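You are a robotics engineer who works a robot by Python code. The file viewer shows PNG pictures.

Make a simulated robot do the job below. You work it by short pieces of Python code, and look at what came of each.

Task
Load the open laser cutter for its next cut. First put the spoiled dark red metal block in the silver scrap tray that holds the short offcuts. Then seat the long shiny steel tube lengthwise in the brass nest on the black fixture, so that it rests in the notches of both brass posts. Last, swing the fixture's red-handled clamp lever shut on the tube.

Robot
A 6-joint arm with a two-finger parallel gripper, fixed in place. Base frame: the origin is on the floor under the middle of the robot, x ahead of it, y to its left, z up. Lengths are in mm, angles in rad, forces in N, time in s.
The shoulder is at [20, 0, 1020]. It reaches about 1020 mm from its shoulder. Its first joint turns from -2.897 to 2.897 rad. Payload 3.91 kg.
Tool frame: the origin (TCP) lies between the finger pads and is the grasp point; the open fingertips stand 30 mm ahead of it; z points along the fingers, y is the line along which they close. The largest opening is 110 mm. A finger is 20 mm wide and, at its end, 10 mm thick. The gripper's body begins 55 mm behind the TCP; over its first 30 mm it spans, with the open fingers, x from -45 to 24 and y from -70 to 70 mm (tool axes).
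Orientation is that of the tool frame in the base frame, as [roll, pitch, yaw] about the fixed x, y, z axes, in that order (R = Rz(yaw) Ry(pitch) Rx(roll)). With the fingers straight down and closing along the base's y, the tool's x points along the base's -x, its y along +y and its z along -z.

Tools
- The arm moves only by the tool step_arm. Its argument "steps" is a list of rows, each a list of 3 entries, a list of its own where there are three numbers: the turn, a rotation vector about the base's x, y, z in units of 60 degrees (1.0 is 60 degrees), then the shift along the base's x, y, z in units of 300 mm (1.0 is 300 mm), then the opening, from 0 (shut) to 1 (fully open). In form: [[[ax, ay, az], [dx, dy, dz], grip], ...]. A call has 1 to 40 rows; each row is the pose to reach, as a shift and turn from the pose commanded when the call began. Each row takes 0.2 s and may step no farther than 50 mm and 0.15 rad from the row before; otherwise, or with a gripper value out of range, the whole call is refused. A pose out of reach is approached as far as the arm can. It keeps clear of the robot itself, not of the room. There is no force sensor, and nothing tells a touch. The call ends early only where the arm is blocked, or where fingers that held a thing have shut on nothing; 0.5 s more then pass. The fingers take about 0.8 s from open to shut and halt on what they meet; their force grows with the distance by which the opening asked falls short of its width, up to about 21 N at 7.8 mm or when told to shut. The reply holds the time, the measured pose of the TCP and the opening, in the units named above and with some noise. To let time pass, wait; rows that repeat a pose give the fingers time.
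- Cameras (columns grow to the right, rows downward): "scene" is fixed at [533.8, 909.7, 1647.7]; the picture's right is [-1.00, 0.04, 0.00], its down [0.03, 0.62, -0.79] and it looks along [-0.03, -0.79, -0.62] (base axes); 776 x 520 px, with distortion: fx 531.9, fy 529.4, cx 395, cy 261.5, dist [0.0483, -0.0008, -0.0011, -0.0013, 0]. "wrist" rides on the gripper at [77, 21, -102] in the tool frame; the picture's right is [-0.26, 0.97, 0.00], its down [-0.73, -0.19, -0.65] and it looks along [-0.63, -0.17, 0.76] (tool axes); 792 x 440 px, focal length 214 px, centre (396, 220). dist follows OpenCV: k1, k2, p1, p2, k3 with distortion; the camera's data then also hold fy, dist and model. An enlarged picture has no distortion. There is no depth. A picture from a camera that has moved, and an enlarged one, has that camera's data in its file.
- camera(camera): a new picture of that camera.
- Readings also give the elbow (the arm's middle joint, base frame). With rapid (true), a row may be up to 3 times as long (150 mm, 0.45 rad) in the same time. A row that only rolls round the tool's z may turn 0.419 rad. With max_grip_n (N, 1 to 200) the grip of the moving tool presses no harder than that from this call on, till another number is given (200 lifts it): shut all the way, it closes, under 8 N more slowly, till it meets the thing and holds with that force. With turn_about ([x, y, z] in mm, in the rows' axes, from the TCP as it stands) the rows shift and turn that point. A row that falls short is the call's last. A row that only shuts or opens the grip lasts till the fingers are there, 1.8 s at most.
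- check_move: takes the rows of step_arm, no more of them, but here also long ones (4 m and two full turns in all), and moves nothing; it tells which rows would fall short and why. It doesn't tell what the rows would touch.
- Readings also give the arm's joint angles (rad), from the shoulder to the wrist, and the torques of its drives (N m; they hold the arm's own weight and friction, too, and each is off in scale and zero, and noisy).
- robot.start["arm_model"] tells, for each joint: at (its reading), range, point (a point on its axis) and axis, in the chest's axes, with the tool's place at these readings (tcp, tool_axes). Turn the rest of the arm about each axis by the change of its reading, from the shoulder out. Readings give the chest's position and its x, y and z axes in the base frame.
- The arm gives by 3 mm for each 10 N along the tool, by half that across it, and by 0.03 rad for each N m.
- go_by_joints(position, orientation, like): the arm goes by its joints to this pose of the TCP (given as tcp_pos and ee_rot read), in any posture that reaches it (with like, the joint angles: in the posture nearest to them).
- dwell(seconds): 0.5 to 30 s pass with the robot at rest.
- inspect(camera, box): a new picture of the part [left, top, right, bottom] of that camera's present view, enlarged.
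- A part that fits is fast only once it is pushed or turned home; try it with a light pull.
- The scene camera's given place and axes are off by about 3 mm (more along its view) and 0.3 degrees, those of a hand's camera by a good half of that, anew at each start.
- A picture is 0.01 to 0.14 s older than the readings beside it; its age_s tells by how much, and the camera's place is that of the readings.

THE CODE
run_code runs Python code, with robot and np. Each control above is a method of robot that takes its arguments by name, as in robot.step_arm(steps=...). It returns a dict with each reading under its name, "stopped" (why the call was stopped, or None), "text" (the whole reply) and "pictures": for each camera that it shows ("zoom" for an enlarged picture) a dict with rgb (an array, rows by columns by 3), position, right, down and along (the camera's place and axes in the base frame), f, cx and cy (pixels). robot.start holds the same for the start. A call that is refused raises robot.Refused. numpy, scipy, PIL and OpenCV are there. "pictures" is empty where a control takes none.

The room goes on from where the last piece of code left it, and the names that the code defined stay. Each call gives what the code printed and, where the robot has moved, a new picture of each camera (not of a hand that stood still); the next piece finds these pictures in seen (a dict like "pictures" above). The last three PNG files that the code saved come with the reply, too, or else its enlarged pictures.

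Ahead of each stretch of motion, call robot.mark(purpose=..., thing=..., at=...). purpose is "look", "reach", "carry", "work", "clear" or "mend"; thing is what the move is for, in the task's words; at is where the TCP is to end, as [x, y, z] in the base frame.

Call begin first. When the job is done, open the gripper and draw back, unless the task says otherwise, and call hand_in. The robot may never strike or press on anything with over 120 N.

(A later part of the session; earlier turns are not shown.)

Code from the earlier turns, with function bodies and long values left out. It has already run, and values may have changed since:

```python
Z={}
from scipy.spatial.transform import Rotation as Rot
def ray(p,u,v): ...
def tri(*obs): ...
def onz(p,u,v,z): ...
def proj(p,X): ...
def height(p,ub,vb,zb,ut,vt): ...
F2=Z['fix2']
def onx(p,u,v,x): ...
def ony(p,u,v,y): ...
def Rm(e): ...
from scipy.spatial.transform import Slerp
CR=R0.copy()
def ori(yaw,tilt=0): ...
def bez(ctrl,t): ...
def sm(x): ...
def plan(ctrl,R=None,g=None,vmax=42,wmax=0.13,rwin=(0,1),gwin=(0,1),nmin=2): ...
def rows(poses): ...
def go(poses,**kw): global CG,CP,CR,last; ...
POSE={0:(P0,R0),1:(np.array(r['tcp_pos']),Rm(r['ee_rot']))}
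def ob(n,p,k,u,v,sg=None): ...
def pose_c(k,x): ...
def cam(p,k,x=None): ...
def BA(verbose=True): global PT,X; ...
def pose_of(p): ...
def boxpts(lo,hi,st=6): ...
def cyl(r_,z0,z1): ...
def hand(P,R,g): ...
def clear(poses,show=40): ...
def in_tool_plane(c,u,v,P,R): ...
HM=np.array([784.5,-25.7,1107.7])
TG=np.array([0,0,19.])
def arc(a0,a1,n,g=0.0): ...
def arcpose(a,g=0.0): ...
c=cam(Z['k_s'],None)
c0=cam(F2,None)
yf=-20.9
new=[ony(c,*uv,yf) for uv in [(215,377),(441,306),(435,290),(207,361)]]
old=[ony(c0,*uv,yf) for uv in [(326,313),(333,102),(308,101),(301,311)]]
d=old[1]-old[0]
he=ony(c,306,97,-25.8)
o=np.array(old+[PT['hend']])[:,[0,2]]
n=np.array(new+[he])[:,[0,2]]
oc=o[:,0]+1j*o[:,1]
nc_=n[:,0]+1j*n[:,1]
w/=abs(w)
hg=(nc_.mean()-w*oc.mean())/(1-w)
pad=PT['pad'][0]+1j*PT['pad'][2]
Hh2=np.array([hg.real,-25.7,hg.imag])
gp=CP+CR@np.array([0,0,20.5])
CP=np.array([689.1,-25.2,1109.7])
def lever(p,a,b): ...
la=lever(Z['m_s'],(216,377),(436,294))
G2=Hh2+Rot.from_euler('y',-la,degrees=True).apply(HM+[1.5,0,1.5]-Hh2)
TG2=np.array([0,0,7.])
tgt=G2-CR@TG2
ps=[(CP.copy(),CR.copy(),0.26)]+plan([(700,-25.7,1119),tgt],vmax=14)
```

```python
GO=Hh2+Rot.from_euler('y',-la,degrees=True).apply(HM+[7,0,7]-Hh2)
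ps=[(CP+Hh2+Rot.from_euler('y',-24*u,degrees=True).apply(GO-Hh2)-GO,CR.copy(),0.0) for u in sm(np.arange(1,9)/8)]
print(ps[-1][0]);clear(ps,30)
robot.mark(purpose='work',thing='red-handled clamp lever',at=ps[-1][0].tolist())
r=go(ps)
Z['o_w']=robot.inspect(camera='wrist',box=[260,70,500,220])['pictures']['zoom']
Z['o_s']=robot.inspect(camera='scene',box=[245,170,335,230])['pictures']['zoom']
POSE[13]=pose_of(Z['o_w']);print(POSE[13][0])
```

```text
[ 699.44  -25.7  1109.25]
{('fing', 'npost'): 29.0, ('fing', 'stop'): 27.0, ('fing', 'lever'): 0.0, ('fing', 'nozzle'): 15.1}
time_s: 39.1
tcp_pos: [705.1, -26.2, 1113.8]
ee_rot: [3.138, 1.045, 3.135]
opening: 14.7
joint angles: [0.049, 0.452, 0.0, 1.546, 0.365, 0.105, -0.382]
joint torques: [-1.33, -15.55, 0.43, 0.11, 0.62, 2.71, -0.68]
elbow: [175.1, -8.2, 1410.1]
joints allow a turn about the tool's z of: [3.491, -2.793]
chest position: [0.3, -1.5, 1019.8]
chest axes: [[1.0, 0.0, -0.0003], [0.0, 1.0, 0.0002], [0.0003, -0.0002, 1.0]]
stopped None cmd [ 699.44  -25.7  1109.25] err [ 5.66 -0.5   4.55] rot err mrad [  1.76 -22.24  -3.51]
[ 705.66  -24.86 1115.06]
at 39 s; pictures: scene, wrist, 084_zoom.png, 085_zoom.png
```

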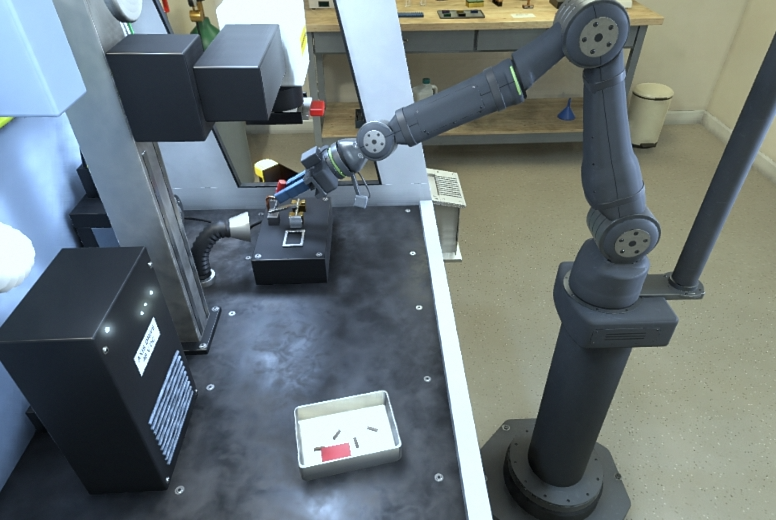

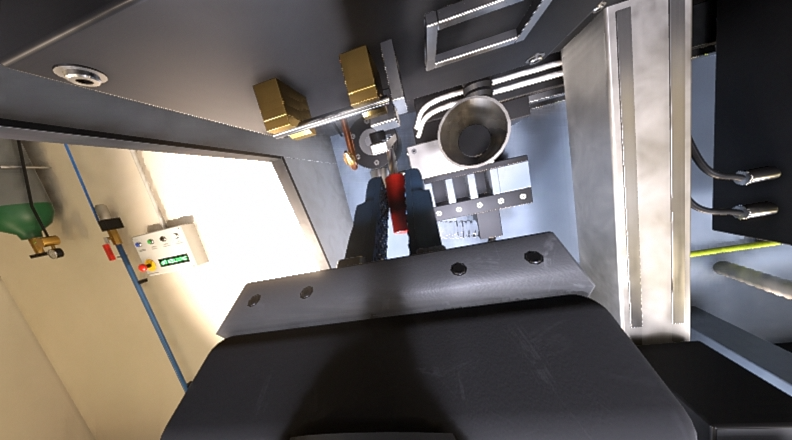

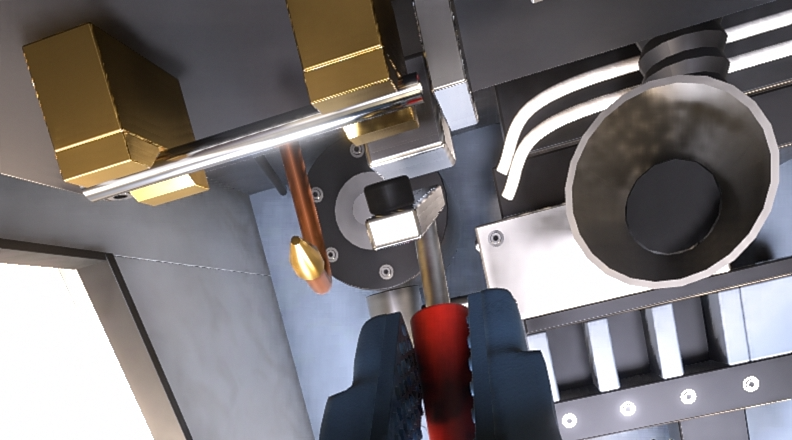

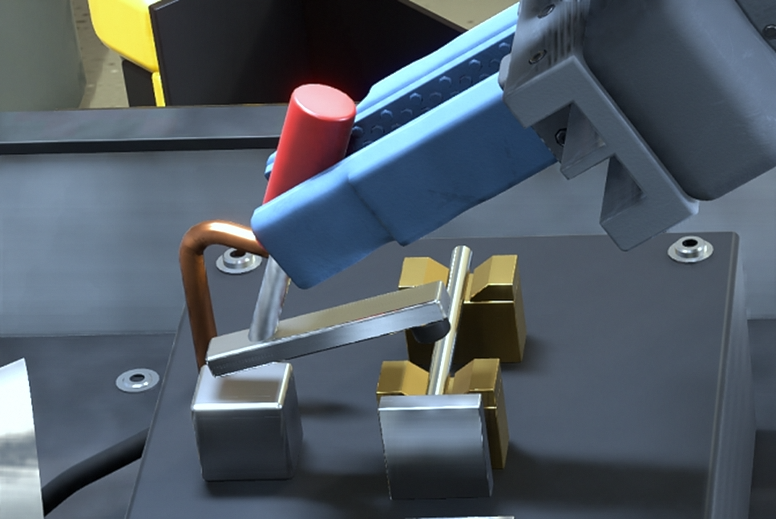

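```python
print('lever',lever(Z['o_s'],(215,377),(447,316)))
RP=ori(0,61)
def rim(a): 
    t=np.radians(43.5+a);return Hh2+74.5*np.array([np.cos(t),0,np.sin(t)])
hov=rim(59)-RP@np.array([15.,0,16]);print(hov)
p1=np.array([704.5,-25.7,1114.]);p2=np.array([709,-25.7,1117.])
ps=[(p1,CR.copy(),0.0),(p2,CR.copy(),0.22),(p2,CR.copy(),0.22)]
sl=Slerp([0,1],Rot.from_matrix([CR,RP]))
for u in sm(np.arange(1,7)/6): ps.append((p2+(hov-p2)*u,sl(u).as_matrix(),0.22))
ps.append((hov,RP,0.0))
clear(ps,30)
robot.mark(purpose='mend',thing='red-handled clamp lever',at=hov.tolist())
r=go(ps)
Z['x_s']=robot.inspect(camera='scene',box=[245,160,345,227])['pictures']['zoom']
Z['x_w']=robot.inspect(camera='wrist',box=[260,70,500,220])['pictures']['zoom']
print(pose_of(Z['x_w'])[0])
```

```text
lever 65.20004439467517
[ 725.55  -25.7  1157.72]
{('fing', 'lever'): 0.0, ('fing', 'nozzle'): 10.9, ('body', 'head'): 24.8, ('body', 'tab'): 18.0, ('neck', 'tab'): 10.4, ('wrist', 'tab'): 28.1}
time_s: 41.9
tcp_pos: [723.8, -26.7, 1158.1]
ee_rot: [-3.138, 1.063, 3.14]
opening: 0.1
joint angles: [0.047, 0.45, 0.0, 1.44, 0.19, 0.192, -0.209]
joint torques: [0.12, -21.39, 0.39, -10.89, 0.07, -0.87, -0.08]
elbow: [176.5, -7.4, 1408.5]
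joints allow a turn about the tool's z of: [3.316, -2.793]
chest position: [0.0, -1.4, 1019.8]
chest axes: [[1.0, 0.0, 0.0], [0.0, 1.0, 0.0], [0.0, 0.0, 1.0]]
stopped None cmd [ 725.55  -25.7  1157.72] err [-1.75 -1.    0.38] rot err mrad [-1.74  1.65 -4.73]
[ 724.48  -24.65 1156.89]
at 42 s; pictures: scene, wrist, 088_zoom.png, 089_zoom.png
```

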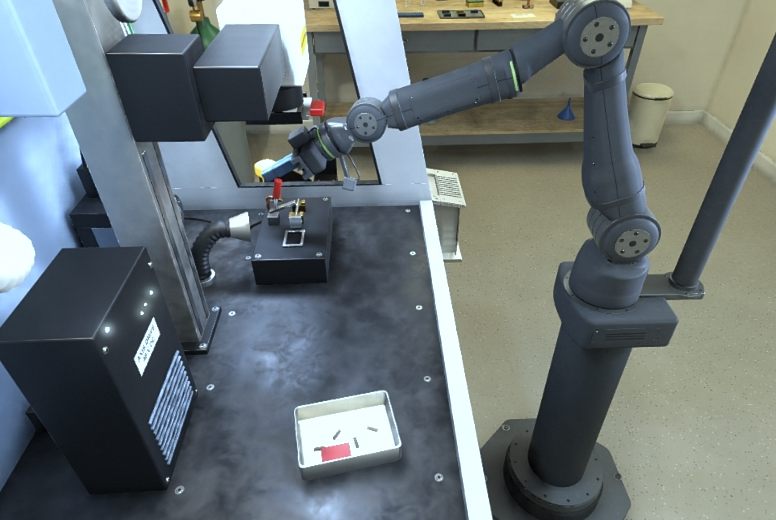

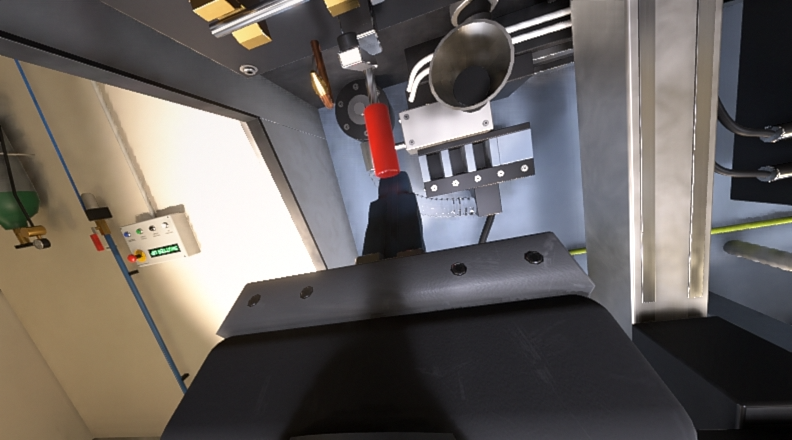

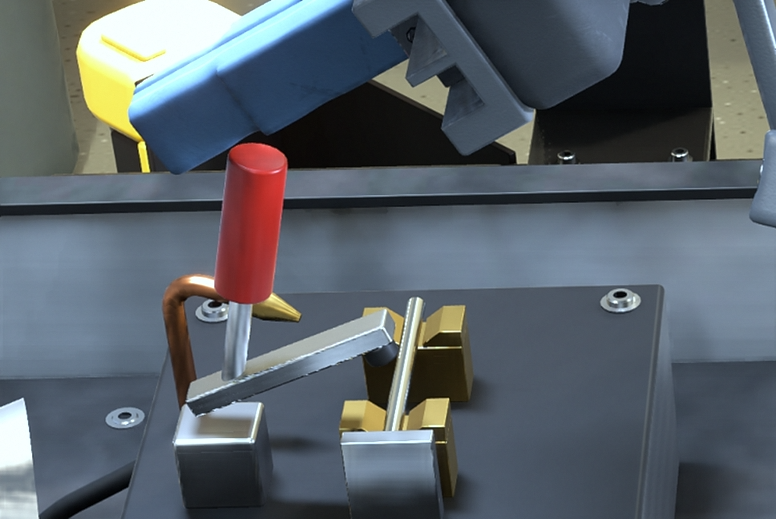

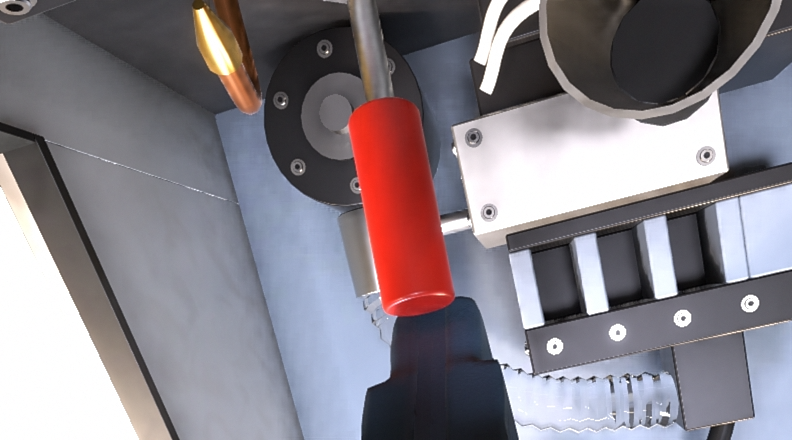

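```python
la=lever(Z['x_s'],(196,416),(395,338));print('lever',la)
POSE[14]=pose_of(Z['x_w'])
print(tri((cam(Z['x_s'],None),257,159),(cam(Z['x_w'],14),419,304)))
c0_=hov+RP[:,0]*5
end=c0_+[-26,0,-16]
pts=bez([hov,c0_+[-3,0,-4],c0_+[-12,0,-9],end],sm(np.arange(1,10)/9))
ps=[(p,RP,0.0) for p in pts];print(end)
robot.mark(purpose='work',thing='red-handled clamp lever',at=end.tolist())
r=go(ps)
Z['y_s']=robot.inspect(camera='scene',box=[245,160,345,227])['pictures']['zoom']
Z['y_w']=robot.inspect(camera='wrist',box=[230,40,510,210])['pictures']['zoom']
POSE[15]=pose_of(Z['y_w']);print(POSE[15][0])
```

```text
lever 58.10282138642408
(array([ 726.32,  -25.16, 1134.27]), [0.47, 0.47])
[ 697.13  -25.7  1137.35]
time_s: 44.1
tcp_pos: [699.4, -24.9, 1141.7]
ee_rot: [-3.138, 1.074, 3.14]
opening: 0.1
joint angles: [0.049, 0.41, 0.0, 1.545, 0.321, 0.119, -0.34]
joint torques: [1.71, -15.5, 0.59, -3.84, 0.01, 1.31, -0.13]
elbow: [160.2, -7.5, 1417.3]
joints allow a turn about the tool's z of: [3.491, -2.793]
chest position: [0.1, -1.3, 1019.8]
chest axes: [[1.0, 0.0, -0.0001], [0.0, 1.0, -0.0001], [0.0001, 0.0001, 1.0]]
stopped None cmd [ 697.13  -25.7  1137.35] err [2.27 0.8  4.35] rot err mrad [-1.73 -9.35 -4.74]
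[ 698.77  -25.23 1140.84]
at 44 s; pictures: scene, wrist, 092_zoom.png, 093_zoom.png
```

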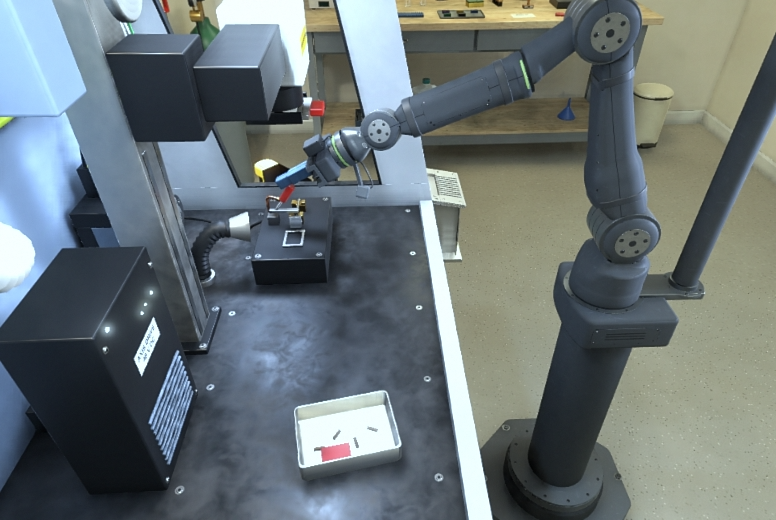

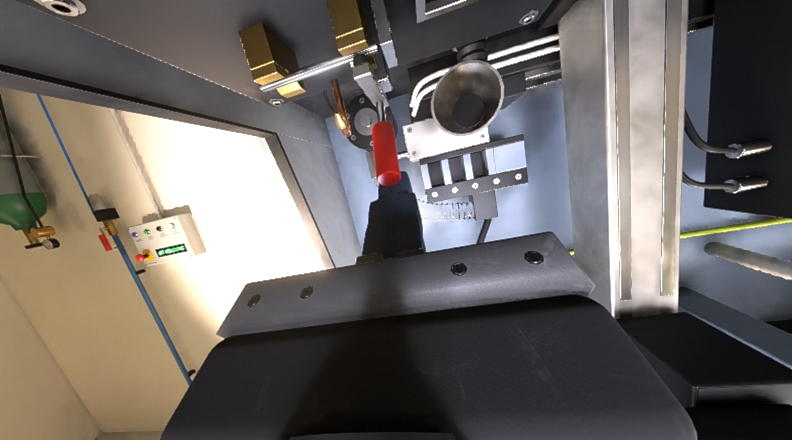

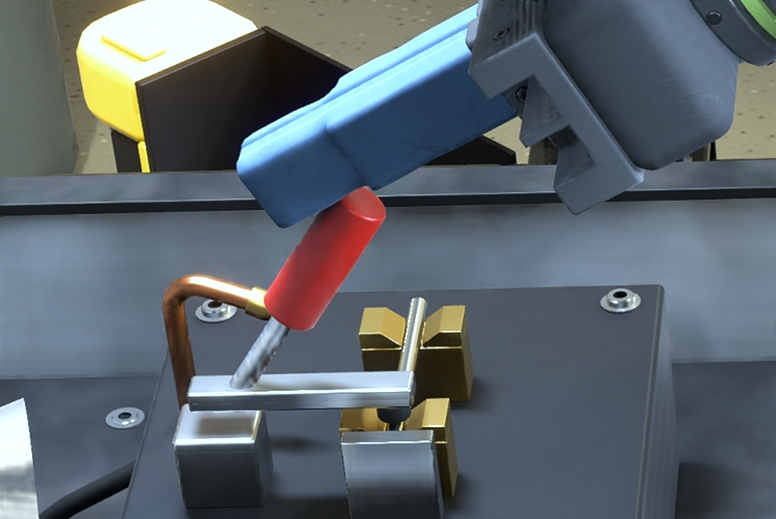

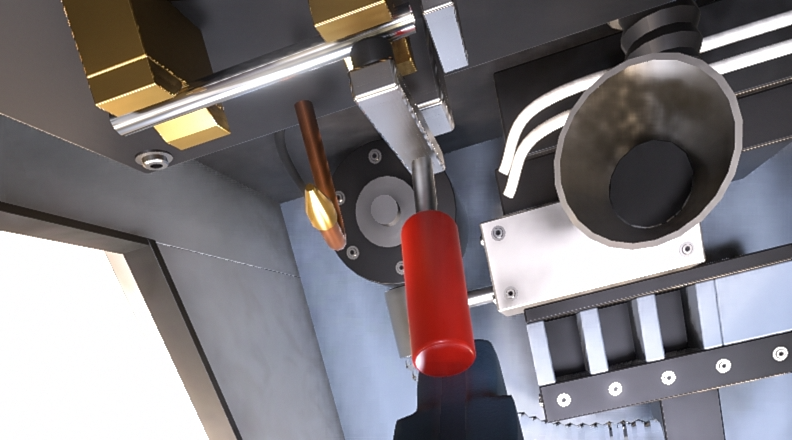

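```python
print('lever',lever(Z['y_s'],(191,410),(411,406)))
endp=(560,-15,1145)
ps=plan([(706,-25.7,1172),(650,-25.7,1160),endp],ori(0,38),1.0,vmax=26,rwin=(0.25,1),gwin=(0.3,1))
clear(ps,40)
for p in ps[:7]: print(p[0],p[1].T@(rim(80)-p[0]),round(p[2],2))
print(robot.check_move(steps=rows(ps))['text'])
```

```text
lever 80.82316120049579
{('fing', 'lever'): 9.9, ('body', 'head'): 38.1, ('body', 'tab'): 20.6, ('neck', 'tab'): 28.3}
[ 698.    -25.7  1142.56] [ 9.78 -0.   16.03] 0.0
[ 692.59  -25.55 1154.94] [17.99 -0.15 26.77] 0.0
[ 672.88  -24.74 1159.75] [12.52 -0.96 46.37] 0.0
[ 648.6   -23.31 1158.66] [-4.79 -2.39 66.87] 0.17
[ 623.24  -21.4  1155.4 ] [-30.07  -4.3   83.72] 0.4
[ 599.27  -19.24 1151.59] [-58.2   -6.46  94.46] 0.63
[ 579.1   -17.17 1148.21] [-82.67  -8.53 100.39] 0.82
every row is in reach
at 44 s; pictures: scene, wrist
```

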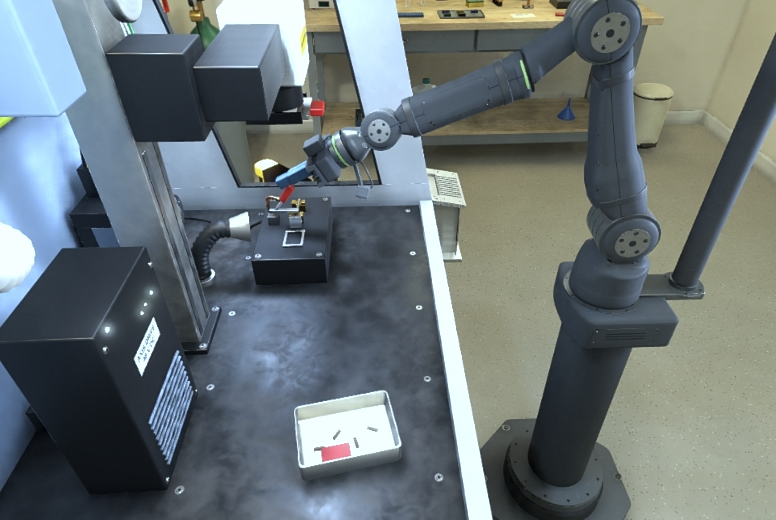

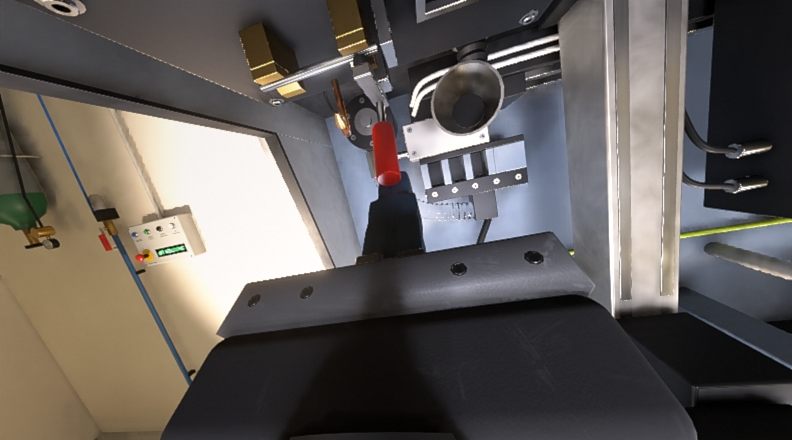

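```python
ps[0]=(np.array([701,-25.7,1144.]),ps[0][1],0.0);ps[1]=(np.array([695,-25.7,1156.]),ps[1][1],0.0)
clear(ps,40)
robot.mark(purpose='clear',thing='red-handled clamp lever',at=list(endp))
r=go(ps)
Z['z_s']=robot.inspect(camera='scene',box=[245,170,335,230])['pictures']['zoom']
Z['z_t']=robot.inspect(camera='scene',box=[275,380,425,490])['pictures']['zoom']
Z['z_h']=robot.inspect(camera='scene',box=[235,65,345,140])['pictures']['zoom']
```

```text
{('fing', 'lever'): 8.1, ('body', 'head'): 36.1, ('body', 'tab'): 19.6, ('neck', 'tab'): 26.3}
time_s: 46.3
tcp_pos: [559.2, -16.4, 1145.5]
ee_rot: [-3.138, 0.669, 3.139]
opening: 109.4
joint angles: [0.035, 0.155, 0.0, 1.681, 0.026, 0.637, -0.047]
joint torques: [0.06, -13.94, 0.55, -11.06, 0.07, -0.49, -0.08]
elbow: [54.1, -2.5, 1440.0]
joints allow a turn about the tool's z of: [2.967, -2.967]
chest position: [0.0, -1.4, 1019.8]
chest axes: [[1.0, 0.0, 0.0], [0.0, 1.0, 0.0], [0.0, 0.0, 1.0]]
stopped None cmd [ 560.  -15. 1145.] err [-0.8 -1.4  0.5] rot err mrad [-2.83 -5.77 -4.81]
at 46 s; pictures: scene, wrist, 098_zoom.png, 099_zoom.png, 100_zoom.png
```

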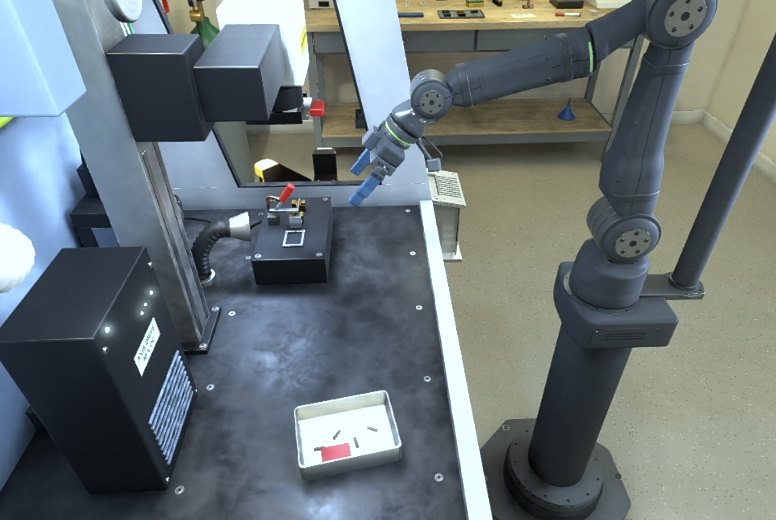

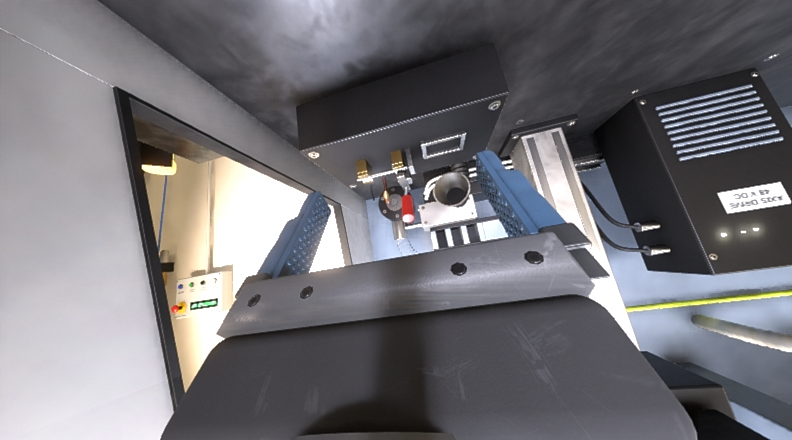

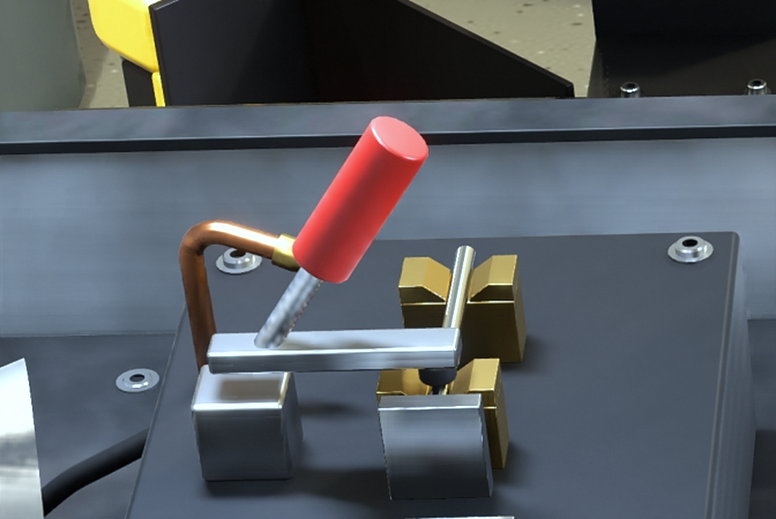

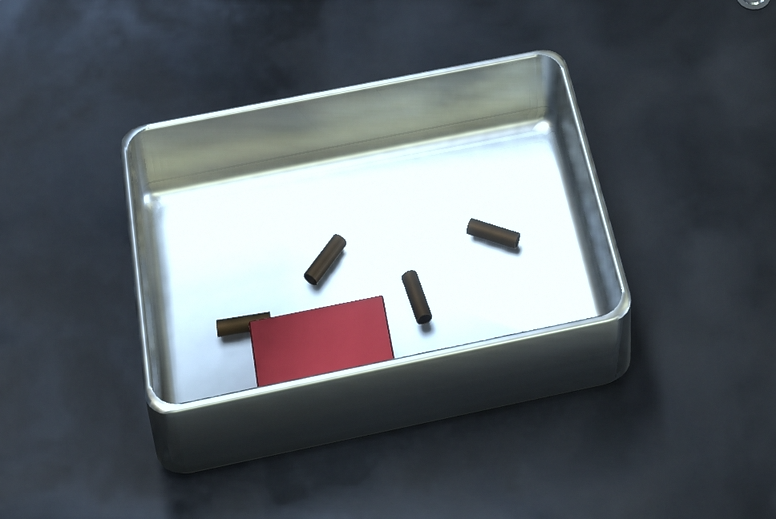

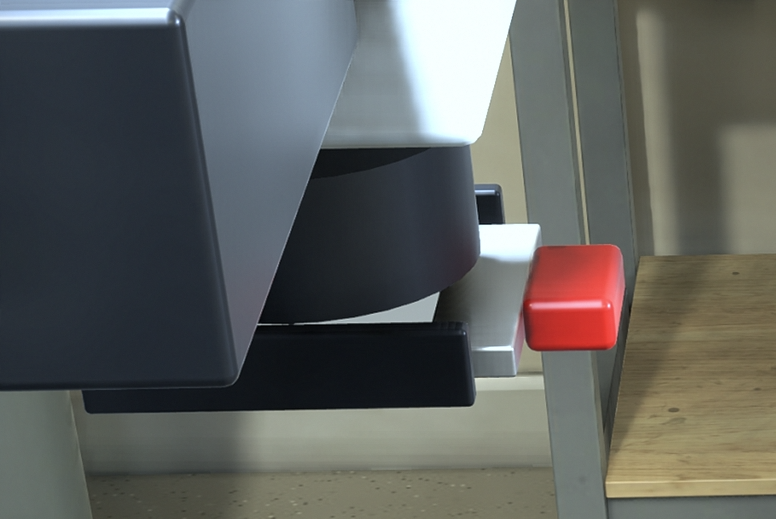

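```python
print('lever',lever(Z['z_s'],(211,372),(457,367)))
print('tube far end',ony(cam(Z['z_s'],None),464,252,-85.2))
Z['z_w']=robot.inspect(camera='wrist',box=[320,140,470,225])['pictures']['zoom']
```

```text
lever 80.67753169015675
tube far end [ 700.53  -85.2  1055.17]
at 46 s; pictures: 102_zoom.png
```

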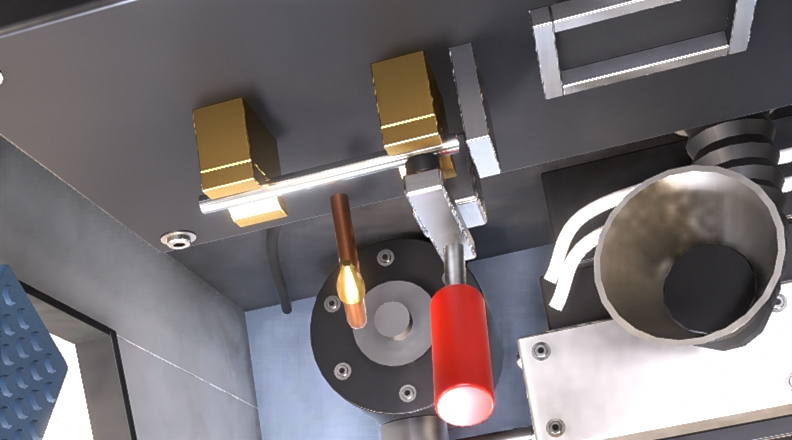

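Request:
hand_in()

```text
Handed in.
```

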